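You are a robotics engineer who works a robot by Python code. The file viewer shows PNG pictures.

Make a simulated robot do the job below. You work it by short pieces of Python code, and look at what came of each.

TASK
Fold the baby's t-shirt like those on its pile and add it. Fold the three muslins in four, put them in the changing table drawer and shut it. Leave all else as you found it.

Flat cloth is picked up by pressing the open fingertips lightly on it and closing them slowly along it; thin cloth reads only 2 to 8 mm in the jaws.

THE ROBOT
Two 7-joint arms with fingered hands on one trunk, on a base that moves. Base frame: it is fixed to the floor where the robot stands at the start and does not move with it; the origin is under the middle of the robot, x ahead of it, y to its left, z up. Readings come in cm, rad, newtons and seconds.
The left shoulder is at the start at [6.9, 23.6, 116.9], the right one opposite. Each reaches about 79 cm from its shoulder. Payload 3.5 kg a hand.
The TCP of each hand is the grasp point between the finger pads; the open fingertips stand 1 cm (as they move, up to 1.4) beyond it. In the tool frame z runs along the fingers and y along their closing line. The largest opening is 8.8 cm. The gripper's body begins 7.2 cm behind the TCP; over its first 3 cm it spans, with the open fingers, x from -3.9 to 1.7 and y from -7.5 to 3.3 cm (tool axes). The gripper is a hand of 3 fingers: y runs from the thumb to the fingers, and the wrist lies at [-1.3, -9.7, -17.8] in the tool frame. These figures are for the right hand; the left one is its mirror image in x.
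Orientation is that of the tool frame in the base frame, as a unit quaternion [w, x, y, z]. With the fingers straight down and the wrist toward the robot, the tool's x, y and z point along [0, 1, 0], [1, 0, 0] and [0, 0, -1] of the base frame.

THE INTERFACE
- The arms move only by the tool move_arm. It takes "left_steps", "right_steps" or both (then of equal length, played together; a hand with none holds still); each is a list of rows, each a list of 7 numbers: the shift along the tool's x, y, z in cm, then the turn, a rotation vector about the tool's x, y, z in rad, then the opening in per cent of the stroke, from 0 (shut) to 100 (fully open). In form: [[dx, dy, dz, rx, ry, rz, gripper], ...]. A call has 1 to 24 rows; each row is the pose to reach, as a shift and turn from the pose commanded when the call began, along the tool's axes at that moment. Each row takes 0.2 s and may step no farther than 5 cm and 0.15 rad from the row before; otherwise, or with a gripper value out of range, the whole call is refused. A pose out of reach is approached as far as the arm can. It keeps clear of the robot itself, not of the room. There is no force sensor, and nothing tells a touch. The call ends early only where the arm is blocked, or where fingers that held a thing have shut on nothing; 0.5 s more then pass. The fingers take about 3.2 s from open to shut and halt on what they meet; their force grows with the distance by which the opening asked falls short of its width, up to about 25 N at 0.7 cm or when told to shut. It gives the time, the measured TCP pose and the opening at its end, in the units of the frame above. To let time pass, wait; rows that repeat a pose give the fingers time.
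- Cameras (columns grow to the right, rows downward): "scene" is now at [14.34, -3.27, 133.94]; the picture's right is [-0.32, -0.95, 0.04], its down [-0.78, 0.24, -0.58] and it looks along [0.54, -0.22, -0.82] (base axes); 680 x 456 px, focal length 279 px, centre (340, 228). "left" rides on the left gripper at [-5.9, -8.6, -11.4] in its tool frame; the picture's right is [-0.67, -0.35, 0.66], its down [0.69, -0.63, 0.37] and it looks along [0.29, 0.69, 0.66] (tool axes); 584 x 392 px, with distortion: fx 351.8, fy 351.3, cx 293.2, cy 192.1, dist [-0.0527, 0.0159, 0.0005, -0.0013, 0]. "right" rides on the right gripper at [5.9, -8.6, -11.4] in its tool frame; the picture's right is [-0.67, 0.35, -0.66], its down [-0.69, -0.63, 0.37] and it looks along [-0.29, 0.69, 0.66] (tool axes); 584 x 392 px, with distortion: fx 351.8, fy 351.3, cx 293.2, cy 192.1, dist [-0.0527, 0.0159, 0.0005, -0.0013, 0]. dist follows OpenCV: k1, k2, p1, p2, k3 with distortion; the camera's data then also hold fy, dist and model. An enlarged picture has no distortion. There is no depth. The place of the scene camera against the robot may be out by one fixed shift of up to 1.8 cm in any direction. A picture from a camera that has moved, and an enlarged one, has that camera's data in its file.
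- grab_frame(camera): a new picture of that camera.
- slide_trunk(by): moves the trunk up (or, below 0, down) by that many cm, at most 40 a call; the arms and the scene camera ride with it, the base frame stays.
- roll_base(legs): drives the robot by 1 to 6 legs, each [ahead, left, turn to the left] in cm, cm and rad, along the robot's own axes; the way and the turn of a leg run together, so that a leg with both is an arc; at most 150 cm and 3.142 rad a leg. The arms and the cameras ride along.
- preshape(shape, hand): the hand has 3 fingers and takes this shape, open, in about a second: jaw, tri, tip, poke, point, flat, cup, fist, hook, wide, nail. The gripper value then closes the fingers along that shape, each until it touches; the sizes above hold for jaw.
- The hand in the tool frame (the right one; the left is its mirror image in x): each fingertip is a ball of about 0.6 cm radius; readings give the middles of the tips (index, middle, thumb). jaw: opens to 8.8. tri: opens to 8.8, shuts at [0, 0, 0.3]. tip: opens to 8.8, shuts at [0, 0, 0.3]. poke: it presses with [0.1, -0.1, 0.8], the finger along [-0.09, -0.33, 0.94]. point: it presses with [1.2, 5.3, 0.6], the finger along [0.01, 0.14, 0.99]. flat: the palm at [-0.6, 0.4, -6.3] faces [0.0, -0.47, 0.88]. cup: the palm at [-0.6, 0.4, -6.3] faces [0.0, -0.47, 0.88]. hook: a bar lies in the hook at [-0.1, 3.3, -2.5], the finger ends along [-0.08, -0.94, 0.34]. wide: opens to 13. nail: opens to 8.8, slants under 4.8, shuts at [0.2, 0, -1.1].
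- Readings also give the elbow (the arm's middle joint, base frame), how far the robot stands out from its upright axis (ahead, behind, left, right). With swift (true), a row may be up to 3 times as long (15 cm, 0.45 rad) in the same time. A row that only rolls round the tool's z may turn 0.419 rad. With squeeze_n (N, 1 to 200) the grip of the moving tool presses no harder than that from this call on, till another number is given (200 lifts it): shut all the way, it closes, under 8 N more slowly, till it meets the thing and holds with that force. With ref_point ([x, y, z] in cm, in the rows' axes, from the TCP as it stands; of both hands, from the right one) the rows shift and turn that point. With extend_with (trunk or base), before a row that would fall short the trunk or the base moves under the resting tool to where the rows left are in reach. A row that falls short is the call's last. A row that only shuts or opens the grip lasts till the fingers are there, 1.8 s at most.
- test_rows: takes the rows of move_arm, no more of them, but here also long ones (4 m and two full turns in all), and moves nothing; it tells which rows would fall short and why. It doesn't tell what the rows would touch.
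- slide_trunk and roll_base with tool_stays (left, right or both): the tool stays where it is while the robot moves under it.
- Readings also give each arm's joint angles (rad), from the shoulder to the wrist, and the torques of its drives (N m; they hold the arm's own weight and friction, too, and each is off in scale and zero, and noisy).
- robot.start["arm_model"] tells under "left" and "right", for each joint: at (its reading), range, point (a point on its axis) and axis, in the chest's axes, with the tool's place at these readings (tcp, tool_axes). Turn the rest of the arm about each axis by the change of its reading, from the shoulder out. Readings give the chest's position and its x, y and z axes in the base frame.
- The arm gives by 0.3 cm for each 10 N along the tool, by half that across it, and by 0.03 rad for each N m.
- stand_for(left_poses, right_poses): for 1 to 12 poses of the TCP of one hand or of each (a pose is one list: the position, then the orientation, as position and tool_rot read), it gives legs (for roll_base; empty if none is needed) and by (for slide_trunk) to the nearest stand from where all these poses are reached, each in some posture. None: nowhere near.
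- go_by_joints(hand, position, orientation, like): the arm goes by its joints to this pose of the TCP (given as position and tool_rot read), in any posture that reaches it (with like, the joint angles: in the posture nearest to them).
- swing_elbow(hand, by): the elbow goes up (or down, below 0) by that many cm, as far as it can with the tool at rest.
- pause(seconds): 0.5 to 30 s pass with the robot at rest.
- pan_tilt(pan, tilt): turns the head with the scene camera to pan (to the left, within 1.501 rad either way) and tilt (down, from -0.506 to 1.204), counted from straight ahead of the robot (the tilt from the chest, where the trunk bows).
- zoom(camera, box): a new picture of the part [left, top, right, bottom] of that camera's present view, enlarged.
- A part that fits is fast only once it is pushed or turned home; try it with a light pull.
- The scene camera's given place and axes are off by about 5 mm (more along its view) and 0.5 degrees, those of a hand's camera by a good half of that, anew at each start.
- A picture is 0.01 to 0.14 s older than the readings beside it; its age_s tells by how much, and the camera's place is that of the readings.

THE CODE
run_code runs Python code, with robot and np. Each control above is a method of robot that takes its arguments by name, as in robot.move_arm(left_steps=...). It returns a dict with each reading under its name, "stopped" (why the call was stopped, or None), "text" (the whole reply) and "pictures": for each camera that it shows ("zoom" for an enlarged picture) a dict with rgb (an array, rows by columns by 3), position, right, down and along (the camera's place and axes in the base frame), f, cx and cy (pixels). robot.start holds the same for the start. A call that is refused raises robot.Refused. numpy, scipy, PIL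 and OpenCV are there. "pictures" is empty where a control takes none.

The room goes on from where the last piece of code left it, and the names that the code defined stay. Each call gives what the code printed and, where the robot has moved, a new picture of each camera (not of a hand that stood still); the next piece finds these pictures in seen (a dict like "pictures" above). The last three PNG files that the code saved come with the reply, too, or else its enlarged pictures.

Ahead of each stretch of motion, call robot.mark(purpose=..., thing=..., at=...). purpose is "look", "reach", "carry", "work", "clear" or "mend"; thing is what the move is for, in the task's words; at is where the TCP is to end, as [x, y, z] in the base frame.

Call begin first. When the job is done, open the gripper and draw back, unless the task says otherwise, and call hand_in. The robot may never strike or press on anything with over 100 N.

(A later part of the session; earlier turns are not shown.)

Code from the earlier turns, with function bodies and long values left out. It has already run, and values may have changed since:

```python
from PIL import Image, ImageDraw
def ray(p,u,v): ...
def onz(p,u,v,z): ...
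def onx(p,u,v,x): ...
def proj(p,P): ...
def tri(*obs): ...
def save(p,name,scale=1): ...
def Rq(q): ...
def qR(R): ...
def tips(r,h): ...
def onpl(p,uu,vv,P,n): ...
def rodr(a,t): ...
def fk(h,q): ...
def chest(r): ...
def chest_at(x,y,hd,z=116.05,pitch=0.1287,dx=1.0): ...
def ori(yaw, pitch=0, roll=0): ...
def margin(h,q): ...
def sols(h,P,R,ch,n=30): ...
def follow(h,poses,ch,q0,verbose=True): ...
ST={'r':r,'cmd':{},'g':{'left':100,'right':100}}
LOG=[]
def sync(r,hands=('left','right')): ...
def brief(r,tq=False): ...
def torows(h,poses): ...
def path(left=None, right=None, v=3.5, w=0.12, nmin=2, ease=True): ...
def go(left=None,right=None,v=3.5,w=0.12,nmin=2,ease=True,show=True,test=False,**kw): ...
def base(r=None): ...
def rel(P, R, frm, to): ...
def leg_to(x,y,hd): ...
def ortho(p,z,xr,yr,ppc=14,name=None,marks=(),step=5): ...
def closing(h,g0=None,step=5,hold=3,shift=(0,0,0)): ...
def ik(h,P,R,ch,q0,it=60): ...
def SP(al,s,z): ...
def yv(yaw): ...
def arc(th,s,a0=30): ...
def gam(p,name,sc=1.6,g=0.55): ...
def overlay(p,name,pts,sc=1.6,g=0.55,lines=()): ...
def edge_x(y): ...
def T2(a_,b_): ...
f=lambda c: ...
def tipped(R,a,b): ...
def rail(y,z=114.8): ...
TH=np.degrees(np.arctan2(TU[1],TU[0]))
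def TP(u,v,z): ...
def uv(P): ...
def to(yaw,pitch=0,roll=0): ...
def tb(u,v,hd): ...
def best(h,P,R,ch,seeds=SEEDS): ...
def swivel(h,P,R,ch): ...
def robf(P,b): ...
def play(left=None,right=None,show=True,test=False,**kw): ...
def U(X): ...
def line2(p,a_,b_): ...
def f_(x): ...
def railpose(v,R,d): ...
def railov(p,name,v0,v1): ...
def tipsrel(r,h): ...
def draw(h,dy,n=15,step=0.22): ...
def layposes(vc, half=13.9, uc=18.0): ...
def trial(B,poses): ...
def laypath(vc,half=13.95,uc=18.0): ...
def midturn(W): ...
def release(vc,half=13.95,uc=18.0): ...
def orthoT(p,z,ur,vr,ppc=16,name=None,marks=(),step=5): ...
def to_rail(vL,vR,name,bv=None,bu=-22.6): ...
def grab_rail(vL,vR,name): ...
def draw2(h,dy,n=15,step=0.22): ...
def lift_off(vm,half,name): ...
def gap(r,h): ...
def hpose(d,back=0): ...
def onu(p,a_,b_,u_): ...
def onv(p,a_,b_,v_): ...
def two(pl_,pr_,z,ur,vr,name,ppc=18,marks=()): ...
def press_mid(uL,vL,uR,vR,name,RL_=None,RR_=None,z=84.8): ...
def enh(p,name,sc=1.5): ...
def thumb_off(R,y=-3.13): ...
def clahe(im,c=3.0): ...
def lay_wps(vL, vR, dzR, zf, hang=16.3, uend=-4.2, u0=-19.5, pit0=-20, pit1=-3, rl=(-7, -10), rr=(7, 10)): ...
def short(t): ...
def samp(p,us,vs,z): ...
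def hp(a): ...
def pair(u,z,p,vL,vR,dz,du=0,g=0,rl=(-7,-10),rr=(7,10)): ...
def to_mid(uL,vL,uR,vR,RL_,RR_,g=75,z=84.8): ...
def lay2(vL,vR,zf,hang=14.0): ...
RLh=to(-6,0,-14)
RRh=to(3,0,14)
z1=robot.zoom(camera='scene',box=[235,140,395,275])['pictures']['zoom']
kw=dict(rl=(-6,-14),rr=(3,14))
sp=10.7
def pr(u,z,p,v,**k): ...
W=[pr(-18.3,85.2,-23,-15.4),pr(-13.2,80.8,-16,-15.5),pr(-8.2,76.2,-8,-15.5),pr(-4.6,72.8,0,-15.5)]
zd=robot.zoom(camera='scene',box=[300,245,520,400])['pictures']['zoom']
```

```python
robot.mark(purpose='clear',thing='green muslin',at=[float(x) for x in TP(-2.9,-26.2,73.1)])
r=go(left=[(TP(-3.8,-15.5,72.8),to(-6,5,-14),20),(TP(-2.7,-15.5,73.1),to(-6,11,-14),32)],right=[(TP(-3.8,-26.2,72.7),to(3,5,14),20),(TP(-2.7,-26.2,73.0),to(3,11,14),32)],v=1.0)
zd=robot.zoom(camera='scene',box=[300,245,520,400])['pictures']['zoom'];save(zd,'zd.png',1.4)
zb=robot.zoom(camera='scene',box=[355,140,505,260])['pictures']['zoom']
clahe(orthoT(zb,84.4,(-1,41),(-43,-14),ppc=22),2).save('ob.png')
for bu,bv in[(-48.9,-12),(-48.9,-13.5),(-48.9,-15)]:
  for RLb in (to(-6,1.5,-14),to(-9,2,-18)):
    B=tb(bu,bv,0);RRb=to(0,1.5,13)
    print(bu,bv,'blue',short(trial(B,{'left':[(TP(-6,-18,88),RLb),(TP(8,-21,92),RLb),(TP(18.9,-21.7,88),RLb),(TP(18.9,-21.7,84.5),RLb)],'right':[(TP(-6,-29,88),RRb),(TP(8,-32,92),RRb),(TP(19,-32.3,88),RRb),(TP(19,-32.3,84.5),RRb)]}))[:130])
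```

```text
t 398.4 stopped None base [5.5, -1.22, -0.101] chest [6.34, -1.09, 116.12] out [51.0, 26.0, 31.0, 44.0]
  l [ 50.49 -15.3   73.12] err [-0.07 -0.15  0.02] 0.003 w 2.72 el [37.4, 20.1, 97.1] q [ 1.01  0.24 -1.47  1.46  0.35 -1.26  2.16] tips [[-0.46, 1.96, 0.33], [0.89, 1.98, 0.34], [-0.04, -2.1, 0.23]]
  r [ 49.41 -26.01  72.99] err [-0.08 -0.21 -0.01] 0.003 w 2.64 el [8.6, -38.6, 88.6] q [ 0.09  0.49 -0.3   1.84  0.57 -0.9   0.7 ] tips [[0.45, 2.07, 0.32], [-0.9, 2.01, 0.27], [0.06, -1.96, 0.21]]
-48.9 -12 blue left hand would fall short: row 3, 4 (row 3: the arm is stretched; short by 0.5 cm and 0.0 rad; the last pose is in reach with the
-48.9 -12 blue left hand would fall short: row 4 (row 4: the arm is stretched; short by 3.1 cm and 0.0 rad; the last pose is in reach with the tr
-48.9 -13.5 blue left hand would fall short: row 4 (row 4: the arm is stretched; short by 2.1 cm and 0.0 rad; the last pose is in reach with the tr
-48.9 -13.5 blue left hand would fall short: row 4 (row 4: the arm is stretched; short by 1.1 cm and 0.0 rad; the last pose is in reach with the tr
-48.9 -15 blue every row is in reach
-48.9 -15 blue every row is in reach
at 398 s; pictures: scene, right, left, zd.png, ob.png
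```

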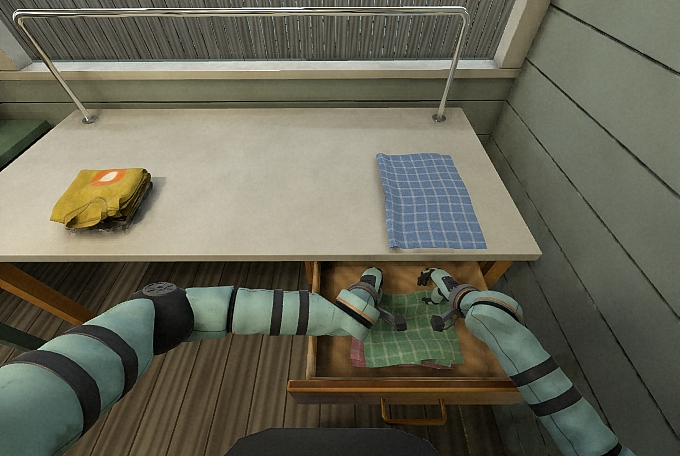

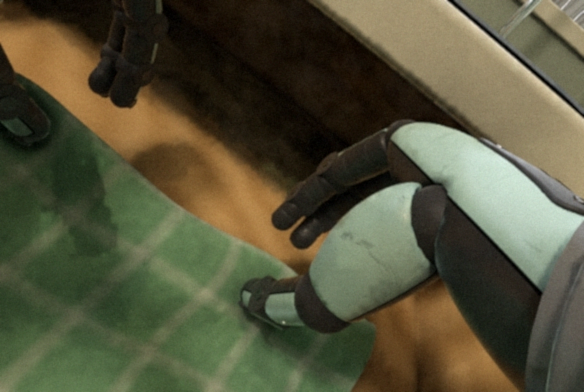

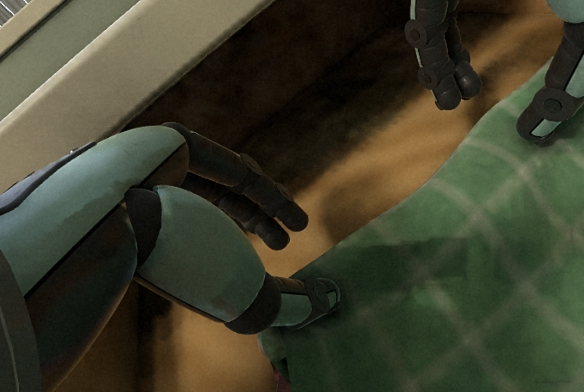

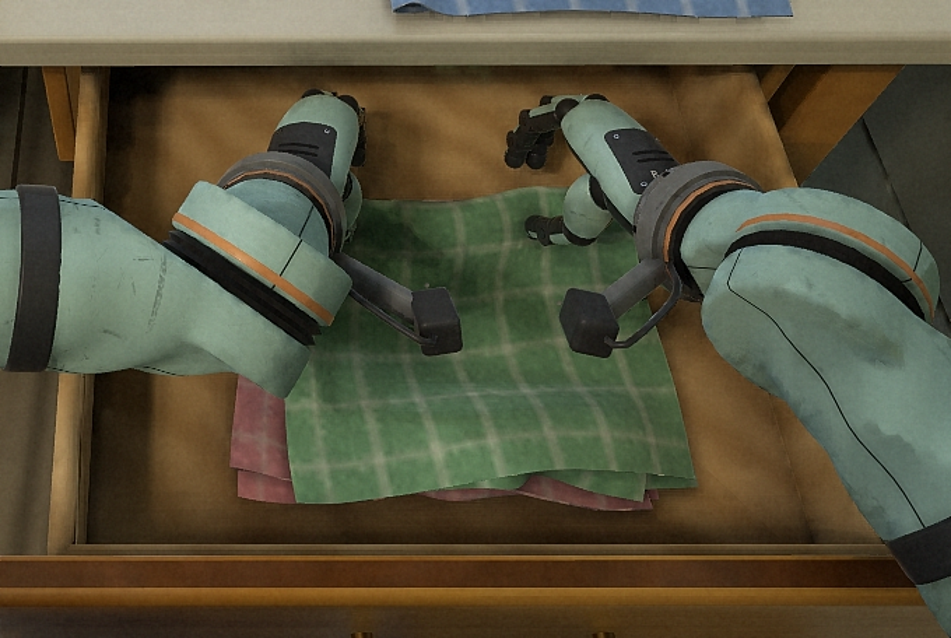

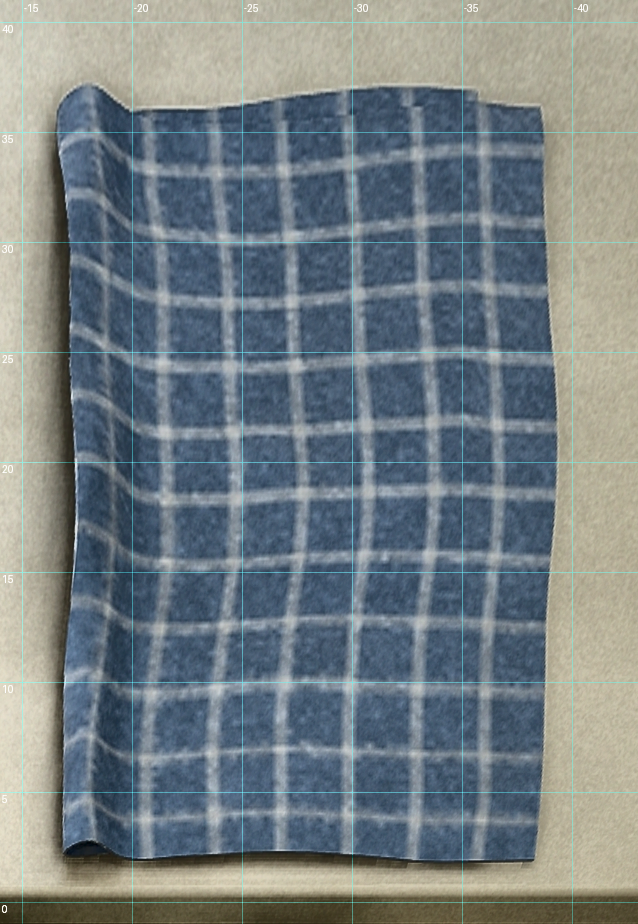

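```python
robot.mark(purpose='reach',thing='blue muslin',at=[float(x) for x in TP(18.4,-21.7,84.85)])
RLb=to(-6,1.5,-14);RRb=to(2,1.3,13)
L=[(TP(-4.8,-15.5,77),to(-6,10,-14),38),(TP(-7,-15.2,84.3),to(-6,7,-14),45),(TP(-4,-14.5,90),to(-6,4,-14),55),(TP(6,-13,91.8),RLb,66),(TP(17.0,-11.8,90),RLb,72)]
R=[(TP(-4.8,-26.2,77),to(3,10,14),38),(TP(-7,-25.9,84.3),to(3,7,14),45),(TP(-4,-25.2,90),to(3,4,14),55),(TP(6,-23.7,91.8),RRb,66),(TP(17.3,-22.5,90),RRb,72)]
r=go(left=L,right=R,v=3.6,show=False)
r=robot.roll_base(legs=[leg_to(*tb(-49.1,-16,0))]);sync(r);brief(r);print(U(np.r_[base()[:2],0]),np.degrees(base()[2])-TH)
pl_=robot.grab_frame(camera='left')['pictures']['left'];pr_=robot.grab_frame(camera='right')['pictures']['right']
two(pl_,pr_,84.4,(8,40),(-42,-14),'o.png',ppc=20)
zd=robot.zoom(camera='scene',box=[255,245,475,400])['pictures']['zoom'];save(zd,'zd.png',1.4)
```

```text
t 403.2 stopped None base [4.08, -10.72, -0.098] chest [5.43, -10.88, 116.14] out [72.0, 26.0, 30.0, 39.0]
  l [ 69.45 -23.33  90.02] err [0. 0. 0.] 0.000 w 6.25 el [41.6, 6.2, 108.0] q [ 1.38  0.23 -0.99  0.9   1.07 -1.11  1.25] tips [[-0.53, 3.62, 0.34], [0.91, 3.61, 0.33], [0.01, -3.78, 0.31]]
  r [ 68.63 -34.05  89.97] err [0. 0. 0.] 0.000 w 6.35 el [31.0, -45.0, 99.1] q [ 0.93  0.43 -0.26  1.28  0.99 -1.46  0.86] tips [[0.49, 3.73, 0.47], [-0.87, 3.71, 0.42], [0.06, -3.82, 0.29]]
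[-49.39 -15.74   0.  ] 0.12411210580753806
at 403 s; pictures: scene, right, left, o.png, zd.png
```

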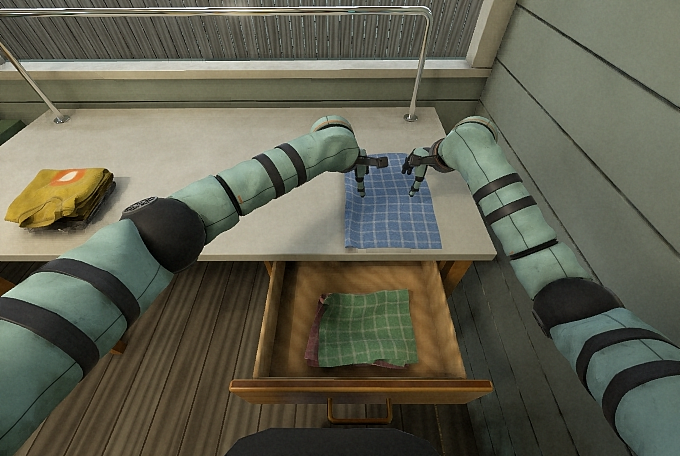

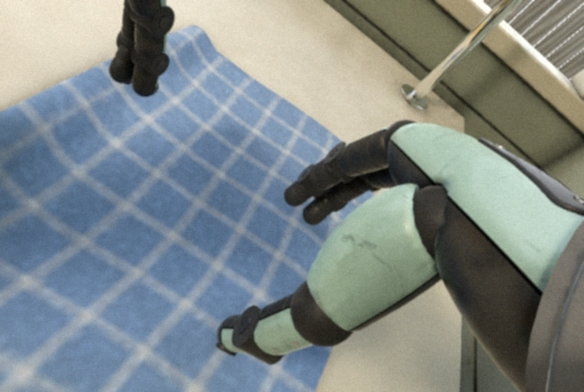

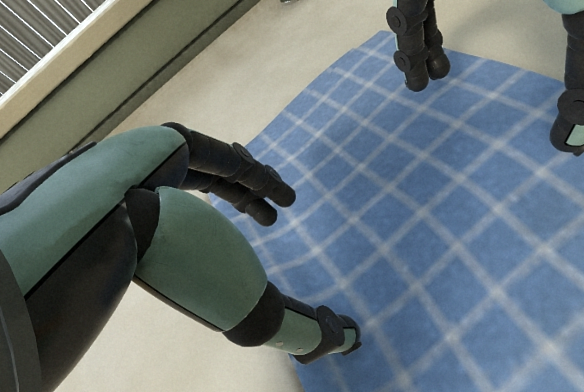

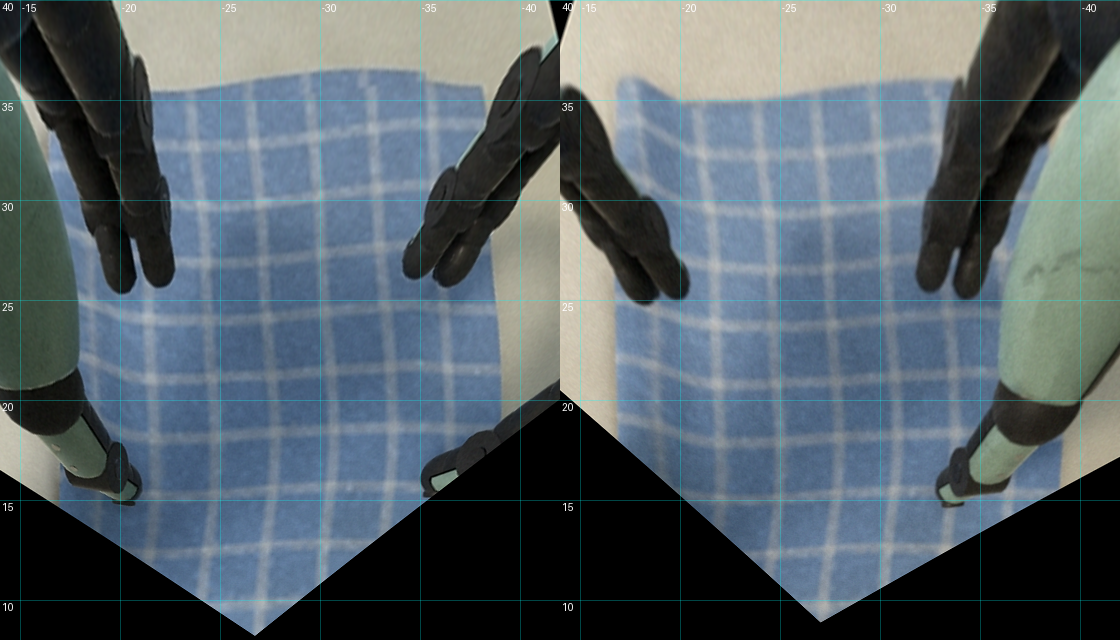

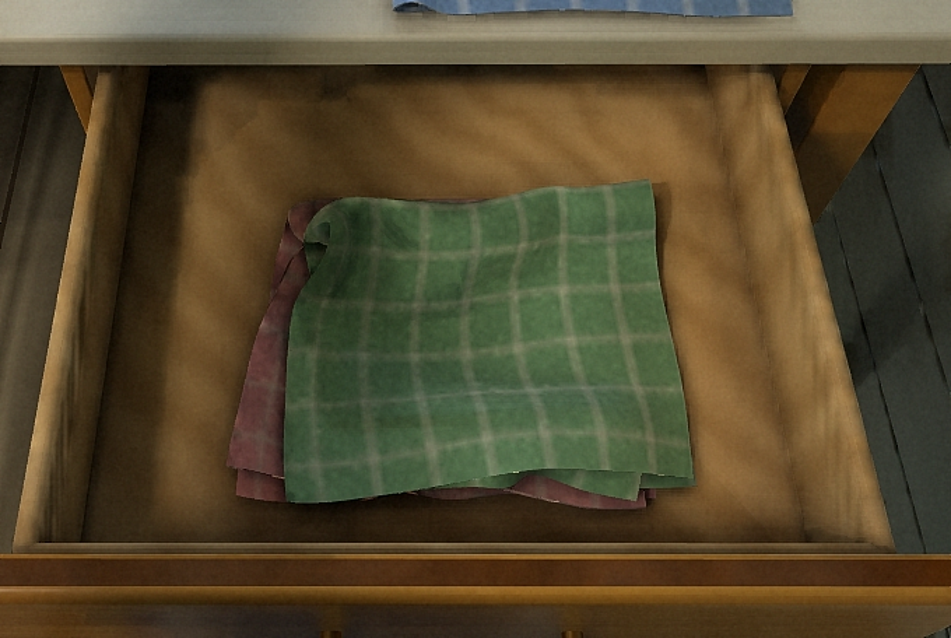

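```python
r=go(left=[(TP(18.1,-21.1,87.6),RLb,72),(TP(18.35,-21.0,85.9),RLb,72),(TP(18.35,-21.0,84.85),RLb,72)],right=[(TP(18.2,-32,89.2),RRb,72),(TP(18.6,-31.8,88.8),RRb,72),(TP(18.75,-31.8,88.5),RRb,72)],v=2.0,show=False)
brief(r,True);print([U(x) for x in tips(r,'left')])
robot.mark(purpose='work',thing='blue muslin',at=[float(x) for x in TP(18.3,-21,87)])
r=play(left=closing('left',hold=1),squeeze_n=15,show=False)
r=go(left=[(TP(18.2,-21.0,87.2),RLb,0)],v=1.2)
z1=robot.zoom(camera='scene',box=[320,140,470,260])['pictures']['zoom'];save(z1,'z1.png',1.3)
pr_=robot.grab_frame(camera='right')['pictures']['right'];save(pr_,'r.png',1.4)
```

```text
t 405.1 stopped None base [4.08, -10.7, -0.098] chest [5.26, -10.76, 116.15] out [74.0, 26.0, 31.0, 38.0]
  l [ 71.05 -22.68  85.22] err [0.09 0.05 0.37] 0.010 w 6.23 el [40.5, 3.4, 106.9] q [ 1.36  0.12 -1.    0.62  1.05 -0.9   1.05] tips [[-0.53, 3.62, 0.34], [0.82, 3.72, 0.33], [0.03, -3.77, 0.23]]
    tq [11.57, 1.16, 0.57, 1.53, 0.03, -0.39, 0.19]
  r [ 70.18 -33.43  88.57] err [-0.1   0.09  0.07] 0.003 w 6.35 el [32.0, -43.8, 99.8] q [ 0.97  0.4  -0.28  1.15  0.95 -1.36  0.79] tips [[0.49, 3.73, 0.47], [-0.87, 3.71, 0.42], [0.06, -3.82, 0.29]]
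    tq [14.89, 4.95, 3.41, 3.76, 0.07, 0.23, 0.02]
[array([ 21.98, -21.92,  85.14]), array([ 22.23, -20.63,  84.84]), array([ 14.7 , -20.57,  84.86])]
t 414.4 stopped None base [4.08, -10.7, -0.098] chest [5.44, -10.82, 116.14] out [74.0, 26.0, 30.0, 38.0]
  l [ 70.71 -22.73  87.22] err [-0.1  -0.02  0.02] 0.008 w 0.89 el [41.0, 4.9, 107.3] q [ 1.36  0.17 -0.98  0.75  1.05 -0.99  1.13] tips [[-0.43, 0.95, 0.26], [1.04, 0.95, 0.15], [-0.19, -0.35, 0.06]]
  r [ 70.24 -33.53  88.57] err [-0.04 -0.01  0.07] 0.004 w 6.35 el [31.9, -43.9, 99.7] q [ 0.96  0.41 -0.28  1.16  0.95 -1.37  0.8 ] tips [[0.49, 3.73, 0.47], [-0.87, 3.71, 0.42], [0.06, -3.82, 0.29]]
at 414 s; pictures: scene, right, left, z1.png, r.png
```

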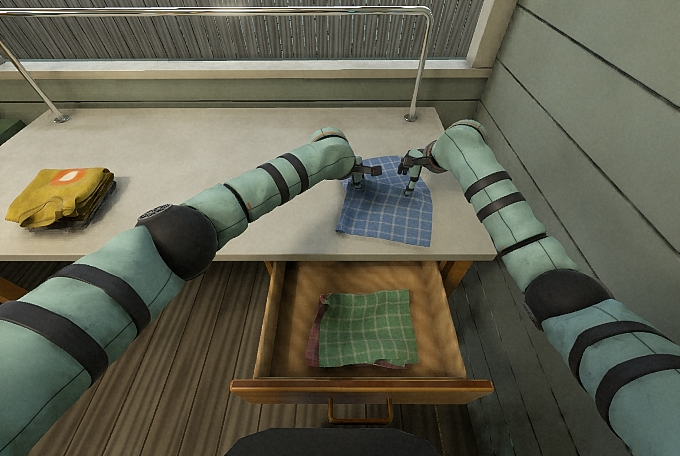

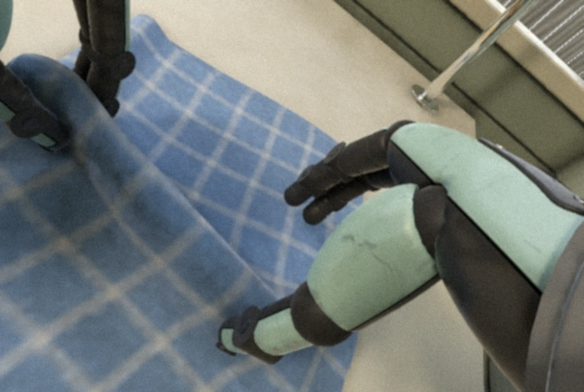

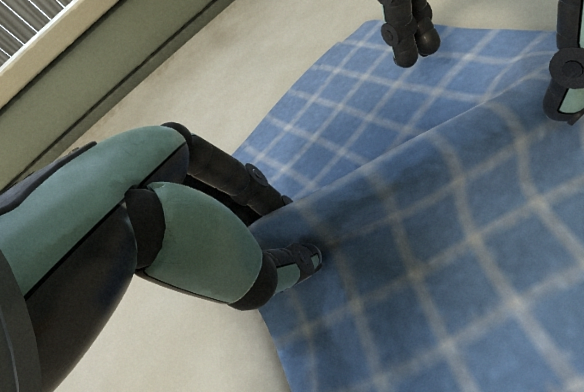

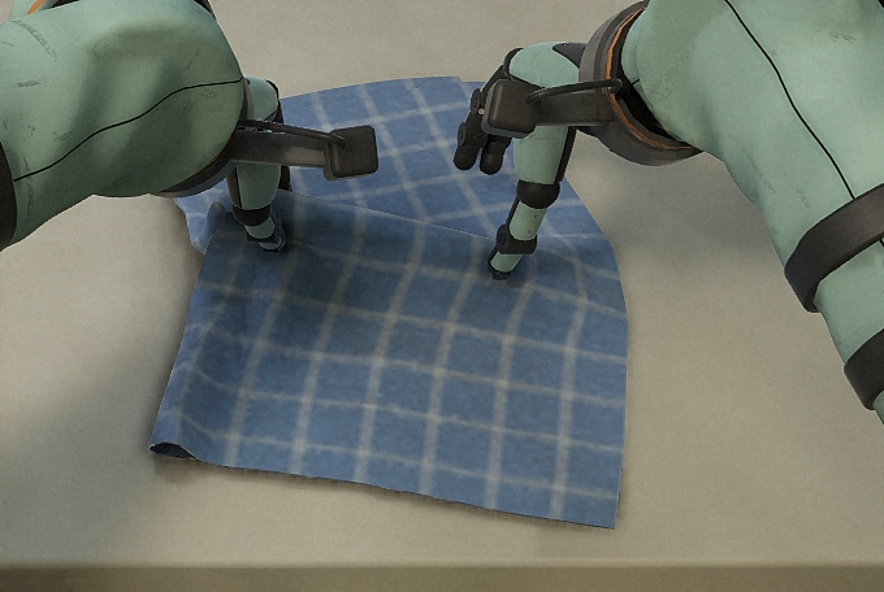

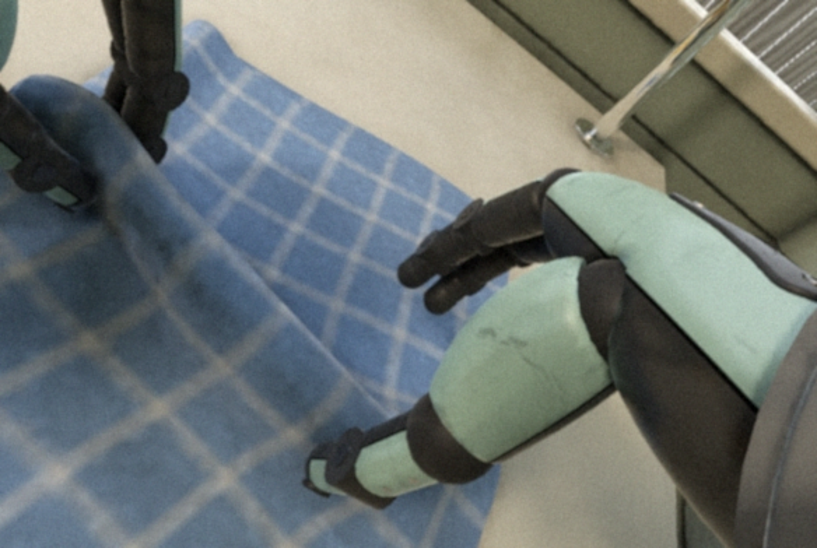

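```python
def three(z,ur,vr,sc_):
    X=[clahe(orthoT(p,z,ur,vr,ppc=20),2) for p in(seen['left'],seen['right'],sc_)]
    I=Image.new('RGB',(X[0].width*3,X[0].height))
    for i,x in enumerate(X): I.paste(x,(i*X[0].width,0))
    return I
three(84.6,(0,38),(-41,-21),z1).save('o.png')
```

```text
at 414 s; pictures: o.png
```

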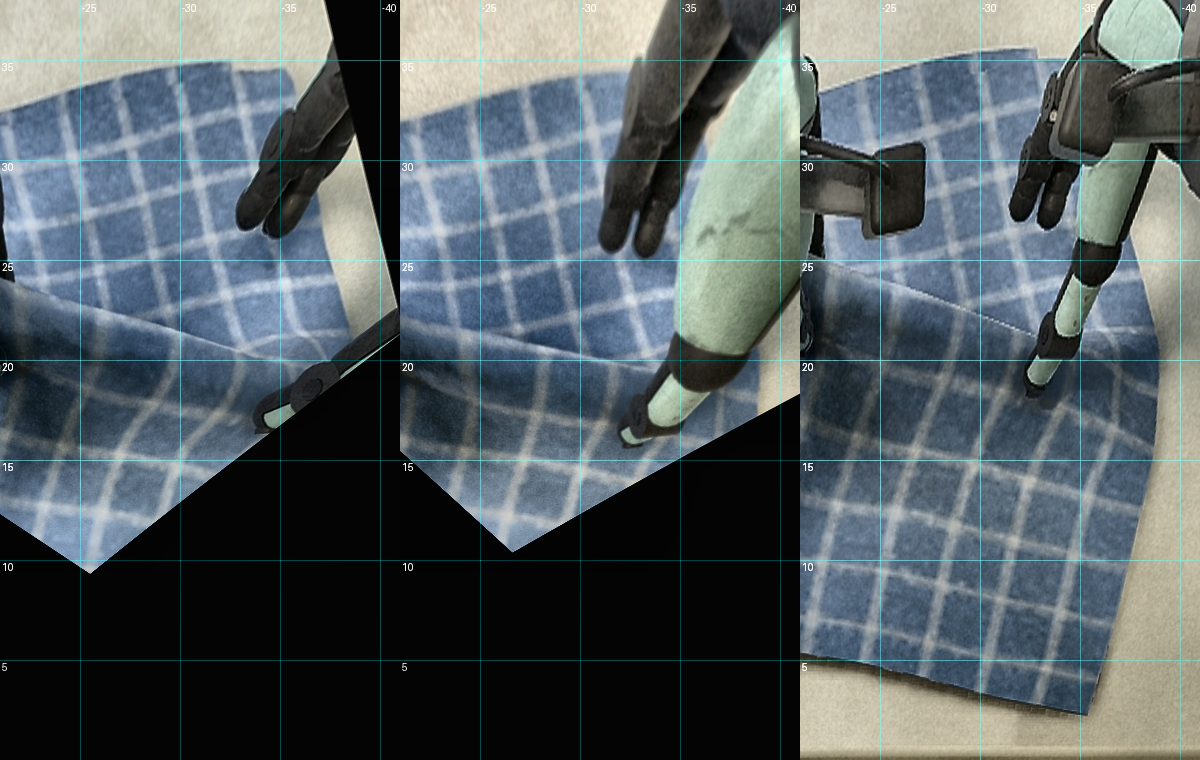

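```python
robot.mark(purpose='reach',thing='blue muslin',at=[float(x) for x in TP(18.6,-31,84.85)])
r=go(left=[(TP(18.2,-21,86.6),RLb,0),(TP(18.2,-21,85.9),RLb,0)],right=[(TP(18.6,-31.0,86.6),RRb,58),(TP(18.6,-31.0,84.85),RRb,56)],v=1.4,show=False)
brief(r,True);print([U(x) for x in tips(r,'right')])
robot.mark(purpose='work',thing='blue muslin',at=[float(x) for x in TP(16,-31.3,93)])
r=play(right=closing('right',hold=1),squeeze_n=15,show=False)
RLh=to(-5,0,-14);RRh=to(2,0,14)
r=go(left=[(TP(18.0,-21,88),RLb,0),(TP(16.5,-21,93),RLh,0)],right=[(TP(18.3,-31.1,87.6),RRb,0),(TP(16.6,-31.2,93),RRh,0)],v=1.8)
z1=robot.zoom(camera='scene',box=[320,130,470,260])['pictures']['zoom'];save(z1,'z1.png',1.3)
```

```text
t 415.8 stopped None base [4.08, -10.7, -0.098] chest [5.35, -10.78, 116.15] out [74.0, 26.0, 30.0, 37.0]
  l [ 70.65 -22.64  85.95] err [-0.16  0.07  0.05] 0.008 w 0.89 el [40.69, 4.4, 106.8] q [ 1.35  0.15 -0.99  0.71  1.04 -0.95  1.1 ] tips [[-0.43, 0.95, 0.26], [1.04, 0.95, 0.15], [-0.19, -0.35, 0.06]]
    tq [17.84, 1.7, 3.07, 2.35, -0.19, 0.09, 0.17]
  r [ 70.26 -32.76  85.19] err [ 0.05 -0.06  0.34] 0.006 w 4.9 el [31.5, -43.1, 98.8] q [ 0.94  0.37 -0.31  1.09  0.9  -1.25  0.75] tips [[0.54, 2.99, 0.42], [-0.83, 3.04, 0.27], [0.01, -3.03, 0.3]]
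    tq [11.59, 3.47, 2.3, 2.29, -0.01, -0.52, 0.01]
[array([ 21.63, -30.32,  84.99]), array([ 21.74, -31.68,  84.82]), array([ 15.64, -31.08,  84.82])]
t 421.4 stopped None base [4.08, -10.7, -0.098] chest [5.43, -10.8, 116.14] out [70.0, 26.0, 30.0, 38.0]
  l [ 68.98 -22.52  93.06] err [-0.14  0.02  0.06] 0.006 w 0.89 el [42.2, 7.3, 109.2] q [ 1.4   0.27 -0.96  0.99  1.14 -1.24  1.31] tips [[-0.43, 0.95, 0.26], [1.04, 0.95, 0.15], [-0.19, -0.35, 0.06]]
  r [ 68.15 -32.72  93.08] err [-0.05 -0.02  0.08] 0.005 w 0.8 el [31.8, -44.6, 100.0] q [ 0.96  0.43 -0.24  1.33  1.04 -1.59  0.95] tips [[0.65, 0.87, 0.25], [-1.02, 0.85, 0.27], [0.23, -0.5, 0.04]]
at 422 s; pictures: scene, right, left, z1.png
```

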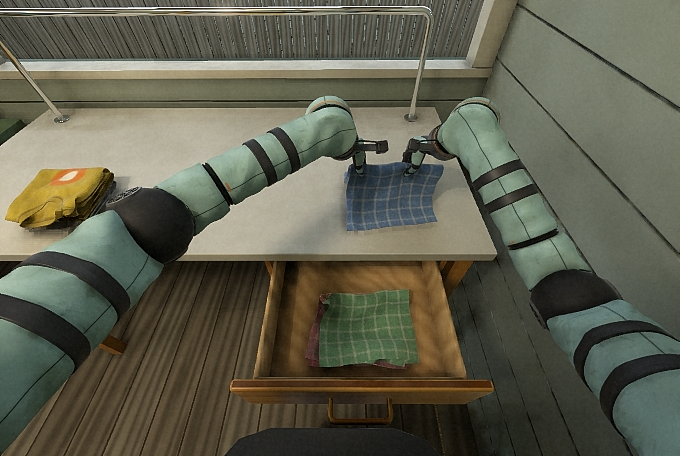

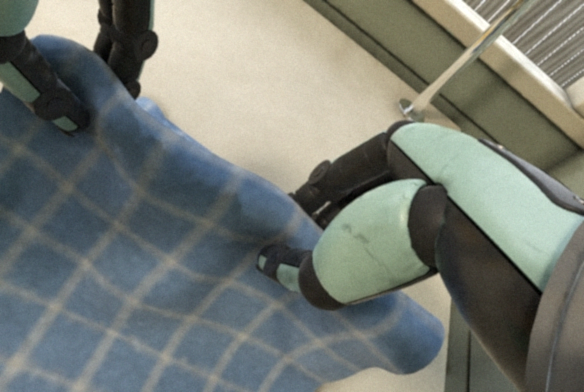

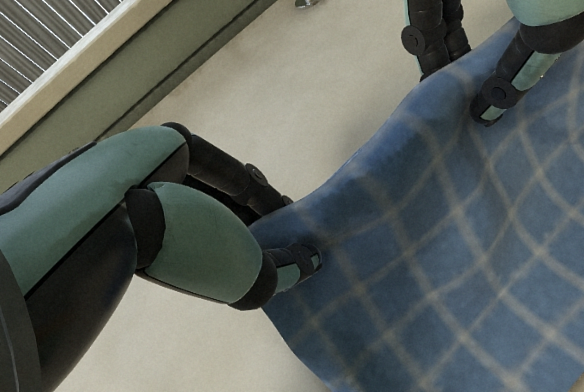

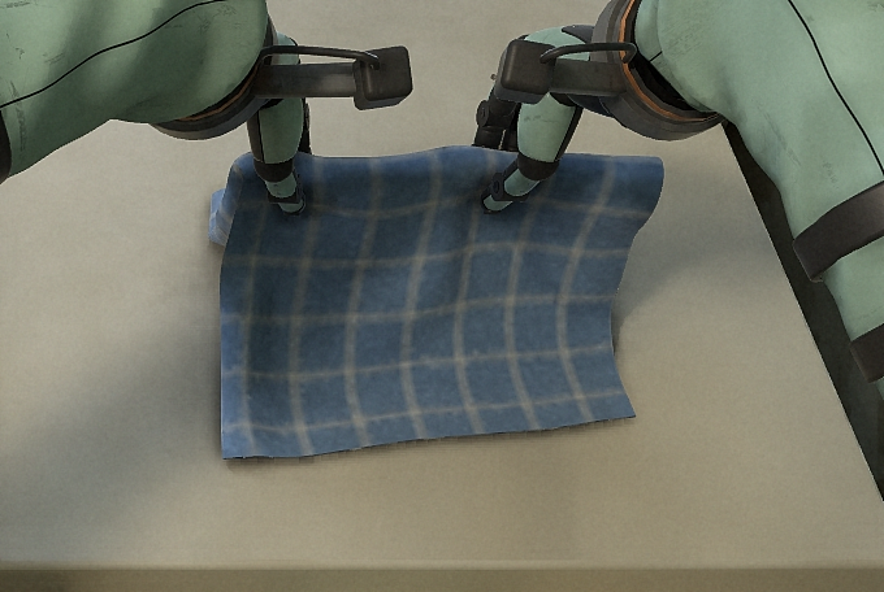

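```python
r=go(left=[(TP(15,-20.8,97),RLh,0),(TP(10,-20.3,101),RLh,0)],right=[(TP(15,-31.1,97),RRh,0),(TP(10,-30.6,100.9),RRh,0)],v=2.0,show=False)
robot.mark(purpose='carry',thing='blue muslin',at=[float(x) for x in TP(-6,-25.7,74)])
r=robot.roll_base(legs=[leg_to(*tb(-49.6,-8.5,0))]);sync(r);brief(r);print(U(np.r_[base()[:2],0]),np.degrees(base()[2])-TH)
z1=robot.zoom(camera='scene',box=[310,120,480,260])['pictures']['zoom'];save(z1,'z1.png',1.3)
```

```text
t 426.4 stopped None base [4.59, -3.33, -0.101] chest [5.93, -3.41, 116.14] out [64.0, 25.0, 33.0, 40.0]
  l [ 63.1  -13.91 101.06] err [0. 0. 0.] 0.000 w 0.89 el [43.6, 19.0, 111.3] q [ 1.42  0.44 -0.91  1.44  1.3  -1.61  1.64] tips [[-0.43, 0.95, 0.26], [1.04, 0.95, 0.15], [-0.19, -0.35, 0.06]]
  r [ 62.08 -24.14 100.99] err [0. 0. 0.] 0.000 w 0.8 el [31.6, -39.4, 100.3] q [ 0.95  0.49 -0.2   1.71  1.29 -2.02  1.31] tips [[0.65, 0.87, 0.25], [-1.02, 0.85, 0.27], [0.23, -0.5, 0.04]]
[-49.63  -8.33   0.  ] -0.04777523273170914
at 428 s; pictures: scene, right, left, z1.png
```

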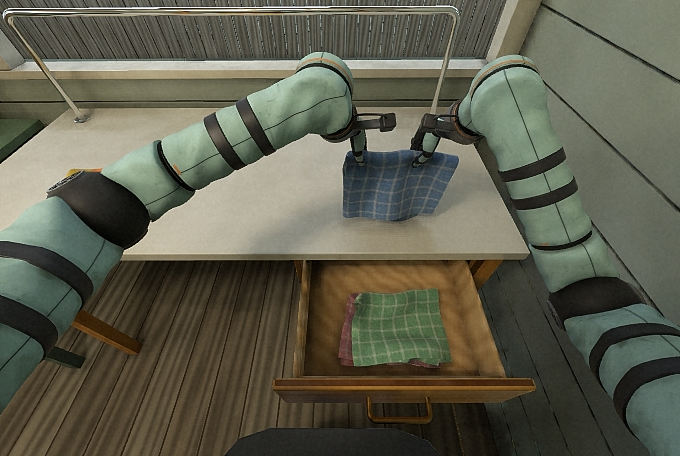

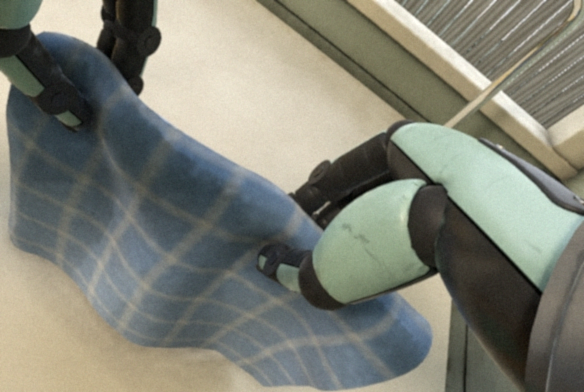

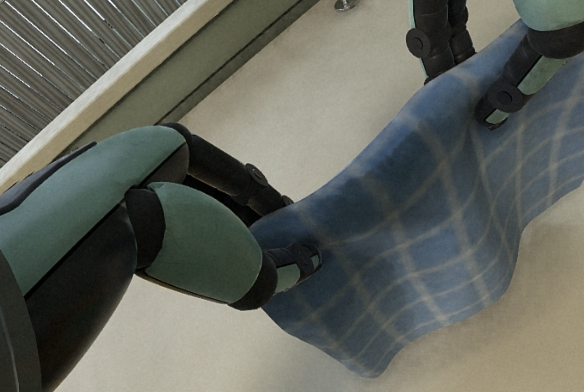

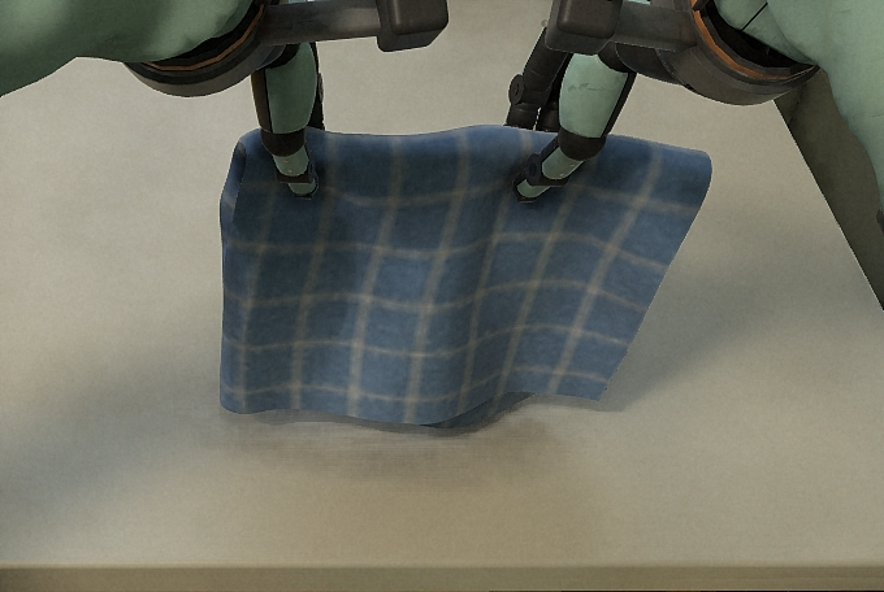

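```python
zd2=robot.zoom(camera='scene',box=[290,245,510,400])['pictures']['zoom'];save(zd2,'zd.png',1.4)
def height_at(pa,pb,u,v,w=2.2,zs=np.arange(67,79,0.25)):
    us=np.arange(u-w,u+w,0.15);vs=np.arange(v-w,v+w,0.15);best=[]
    for z in zs:
        a=samp(pa,us,vs,z);b=samp(pb,us,vs,z);a-=a.mean();b-=b.mean();best.append((a*b).sum()/np.sqrt((a*a).sum()*(b*b).sum()))
    i=int(np.argmax(best));return float(zs[i]),round(float(best[i]),2)
for u in(-5,-9,-13,-17): print(u,[height_at(zd,zd2,u,v) for v in(-13.5,-17,-22,-27,-31)])
print('floor',height_at(zd,zd2,-19.5,-8,3),height_at(zd,zd2,3,-25,3))
```

```text
-5 [(75.0, 0.64), (72.75, 0.82), (72.75, 0.86), (71.75, 0.9), (71.0, 0.87)]
-9 [(72.5, 0.83), (70.25, 0.66), (70.75, 0.83), (70.5, 0.96), (70.5, 0.91)]
-13 [(72.25, 0.89), (71.5, 0.66), (70.75, 0.7), (71.5, 0.87), (70.25, 0.89)]
-17 [(71.5, 0.95), (72.0, 0.96), (71.75, 0.93), (69.25, 0.91), (70.5, 0.87)]
floor (69.0, 0.59) (78.25, 0.98)
at 428 s; pictures: zd.png
```

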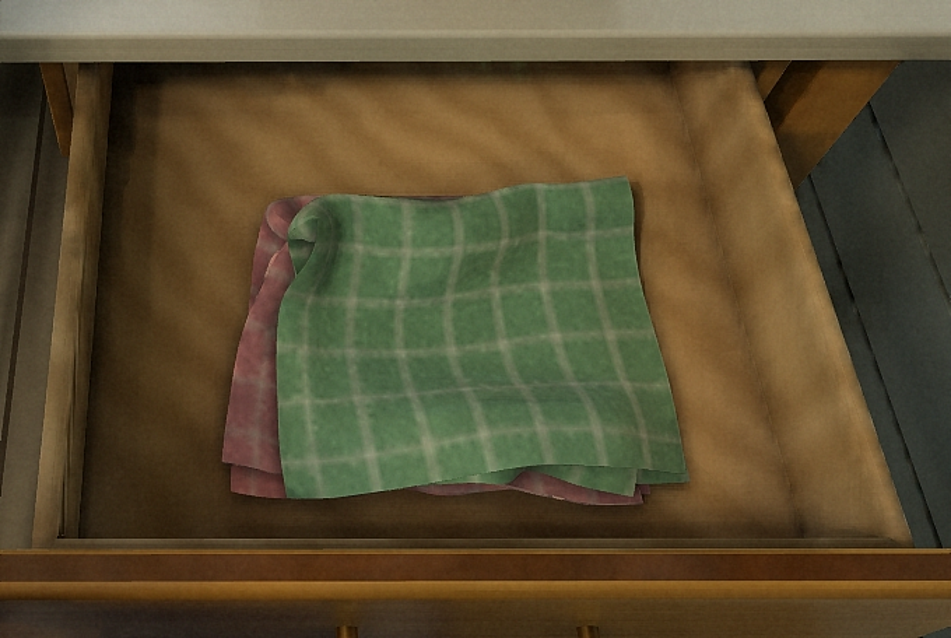

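```python
kw=dict(rl=(-5,-14),rr=(2,12));sp=10.3
vB=-17.8
def blueW(vB): return [pr(-1,101,-3,-14.5,dz=0.3),pr(-8.5,97,-9,-16,dz=0.6),pr(-14.5,89,-17,vB+0.8,dz=0.6),pr(-18.8,86.6,-22,vB,dz=0.6),pr(-18.0,85.1,-21,vB,dz=0.6),pr(-13.4,81.2,-15,vB,dz=0.6),pr(-9.2,77.3,-8,vB,dz=0.6),pr(-6.0,74.3,0,vB,dz=0.7)]
W=blueW(vB);r=ST['r']
res=follow('right',[ST['cmd']['right']]+[w[1][:2] for w in W],chest(r),r['right_joint angles'],verbose=False)
for q,e,el,w in res: print(np.round(q,2),'e %.2f m %.2f'%(e,margin('right',q)),'el',U(el))
print(short(robot.test_rows(left_steps=torows('left',[w[0] for w in W]),right_steps=torows('right',[w[1] for w in W]))['text']))
print([(U(x['right_elbow']),x['stands out'][3],U(np.r_[x['robot x, y, heading'][:2],0])[1]) for x in LOG if x['stands out'][3]>=49][-6:])
sc=robot.grab_frame(camera='scene')['pictures']['scene']
save(np.array(clahe(Image.fromarray(sc['rgb']),3)),'s.png',1.6)
```

```text
[ 0.94  0.49 -0.2   1.7   1.28 -2.01  1.29] e 0.01 m 0.82 el [-19.04 -41.26 100.34]
[ 0.78  0.63 -0.21  2.12  1.61 -2.33  1.69] e 0.00 m 0.39 el [-23.   -46.19  98.68]
[ 0.58  0.73 -0.22  2.34  1.72 -2.35  1.83] e 0.00 m 0.18 el [-28.16 -49.86  96.95]
[ 0.29  0.65 -0.22  2.4   1.57 -2.31  1.71] e 0.00 m 0.12 el [-35.99 -49.38  92.33]
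[ 0.16  0.67 -0.22  2.45  1.58 -2.3   1.7 ] e 0.00 m 0.06 el [-39.93 -50.11  91.87]
[ 0.13  0.61 -0.22  2.41  1.47 -2.25  1.59] e 0.00 m 0.10 el [-40.92 -48.75  90.76]
[ 0.11  0.47 -0.2   2.24  1.14 -1.99  1.23] e 0.00 m 0.27 el [-41.84 -45.11  88.59]
[ 0.1   0.42 -0.22  2.07  0.89 -1.64  0.97] e 0.00 m 0.45 el [-42.04 -43.76  87.97]
[ 0.09  0.4  -0.24  1.93  0.69 -1.29  0.79] e 0.00 m 0.59 el [-42.36 -43.13  87.69]
every row is in reach | left fingertips at the last pose, as now bent (base frame): [[48.0, -17.8, 74.1], [48.2, -16.5, 73.8], [46.8, -17.3, 74.3]] | right fingertips at the last pose, as now bent (base frame): [[47.0, -26.8, 73.4
[(array([-48.89, -39.59, 109.2 ]), 60.0, np.float64(13.5)), (array([-37.23, -33.59, 134.8 ]), 54.0, np.float64(13.5)), (array([-30.42, -54.31,  95.9 ]), 50.0, np.float64(-12.22)), (array([-25.2 , -53.29,  99.5 ]), 49.0, np.float64(-12.22)), (array([-31.49, -55.73,  96.6 ]), 51.0, np.float64(-12.22)), (array([-38.79, -52.04,  95.8 ]), 54.0, np.float64(-6.14))]
at 428 s; pictures: scene, s.png
```

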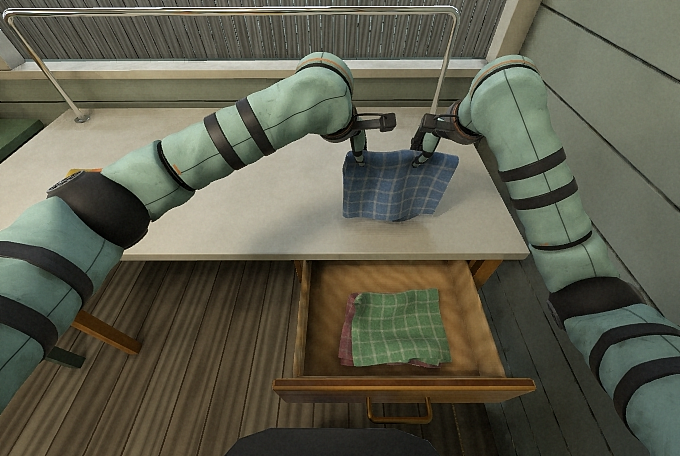

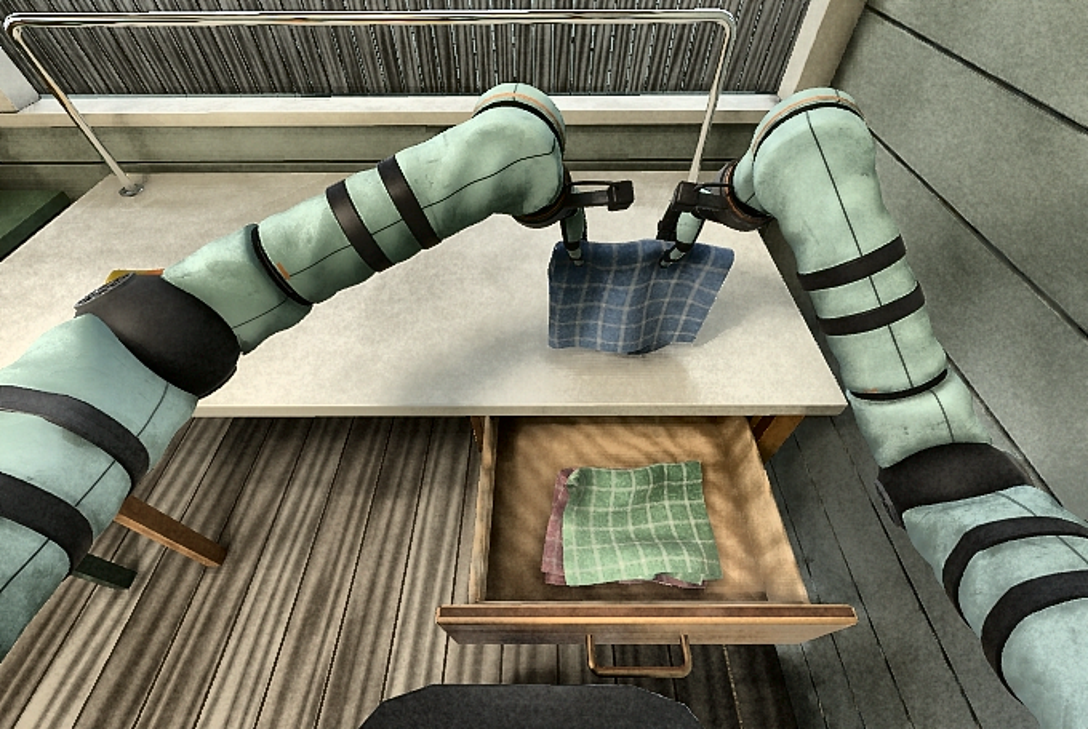

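```python
robot.mark(purpose='carry',thing='blue muslin',at=[float(x) for x in TP(-6,vB-sp,73.6)])
W=blueW(vB)
r=go(left=[w[0] for w in W[:4]],right=[w[1] for w in W[:4]],v=2.7)
za=robot.zoom(camera='scene',box=[290,275,510,430])['pictures']['zoom'];save(za,'za.png',1.2)
r=go(left=[w[0] for w in W[4:]],right=[w[1] for w in W[4:]],v=2.0)
zd=robot.zoom(camera='scene',box=[290,245,510,400])['pictures']['zoom'];save(zd,'zd.png',1.4)
```

```text
t 432.0 stopped None base [4.58, -3.36, -0.103] chest [5.72, -3.62, 116.17] out [41.0, 25.0, 32.0, 50.0]
  l [ 34.29 -15.97  86.57] err [-0.02 -0.14 -0.03] 0.003 w 0.89 el [40.6, 17.4, 102.9] q [ 1.2   0.31 -1.28  2.01  1.44 -1.93  2.48] tips [[-0.49, 0.9, 0.29], [1.04, 0.95, 0.15], [-0.19, -0.35, 0.06]]
  r [ 33.2  -26.29  85.94] err [-0.08 -0.21 -0.06] 0.003 w 0.74 el [10.3, -47.1, 92.7] q [ 0.18  0.72 -0.25  2.46  1.57 -2.26  1.72] tips [[0.65, 0.87, 0.25], [-1.02, 0.85, 0.27], [0.16, -0.41, 0.06]]
t 435.3 stopped None base [4.58, -3.36, -0.103] chest [5.74, -3.59, 116.17] out [48.0, 25.0, 32.0, 44.0]
  l [ 47.03 -17.15  74.25] err [-0.02 -0.04 -0.05] 0.006 w 0.89 el [37.3, 18.2, 97.7] q [ 1.02  0.27 -1.41  1.55  0.63 -1.37  2.09] tips [[-0.44, 1.01, 0.33], [1.04, 0.95, 0.15], [-0.19, -0.35, 0.06]]
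  r [ 46.06 -27.45  73.51] err [ 0.04 -0.09 -0.09] 0.004 w 0.74 el [8.6, -40.4, 88.3] q [ 0.11  0.46 -0.29  1.93  0.69 -1.27  0.85] tips [[0.65, 0.87, 0.25], [-1.02, 0.85, 0.27], [0.16, -0.41, 0.06]]
at 435 s; pictures: scene, right, left, za.png, zd.png
```

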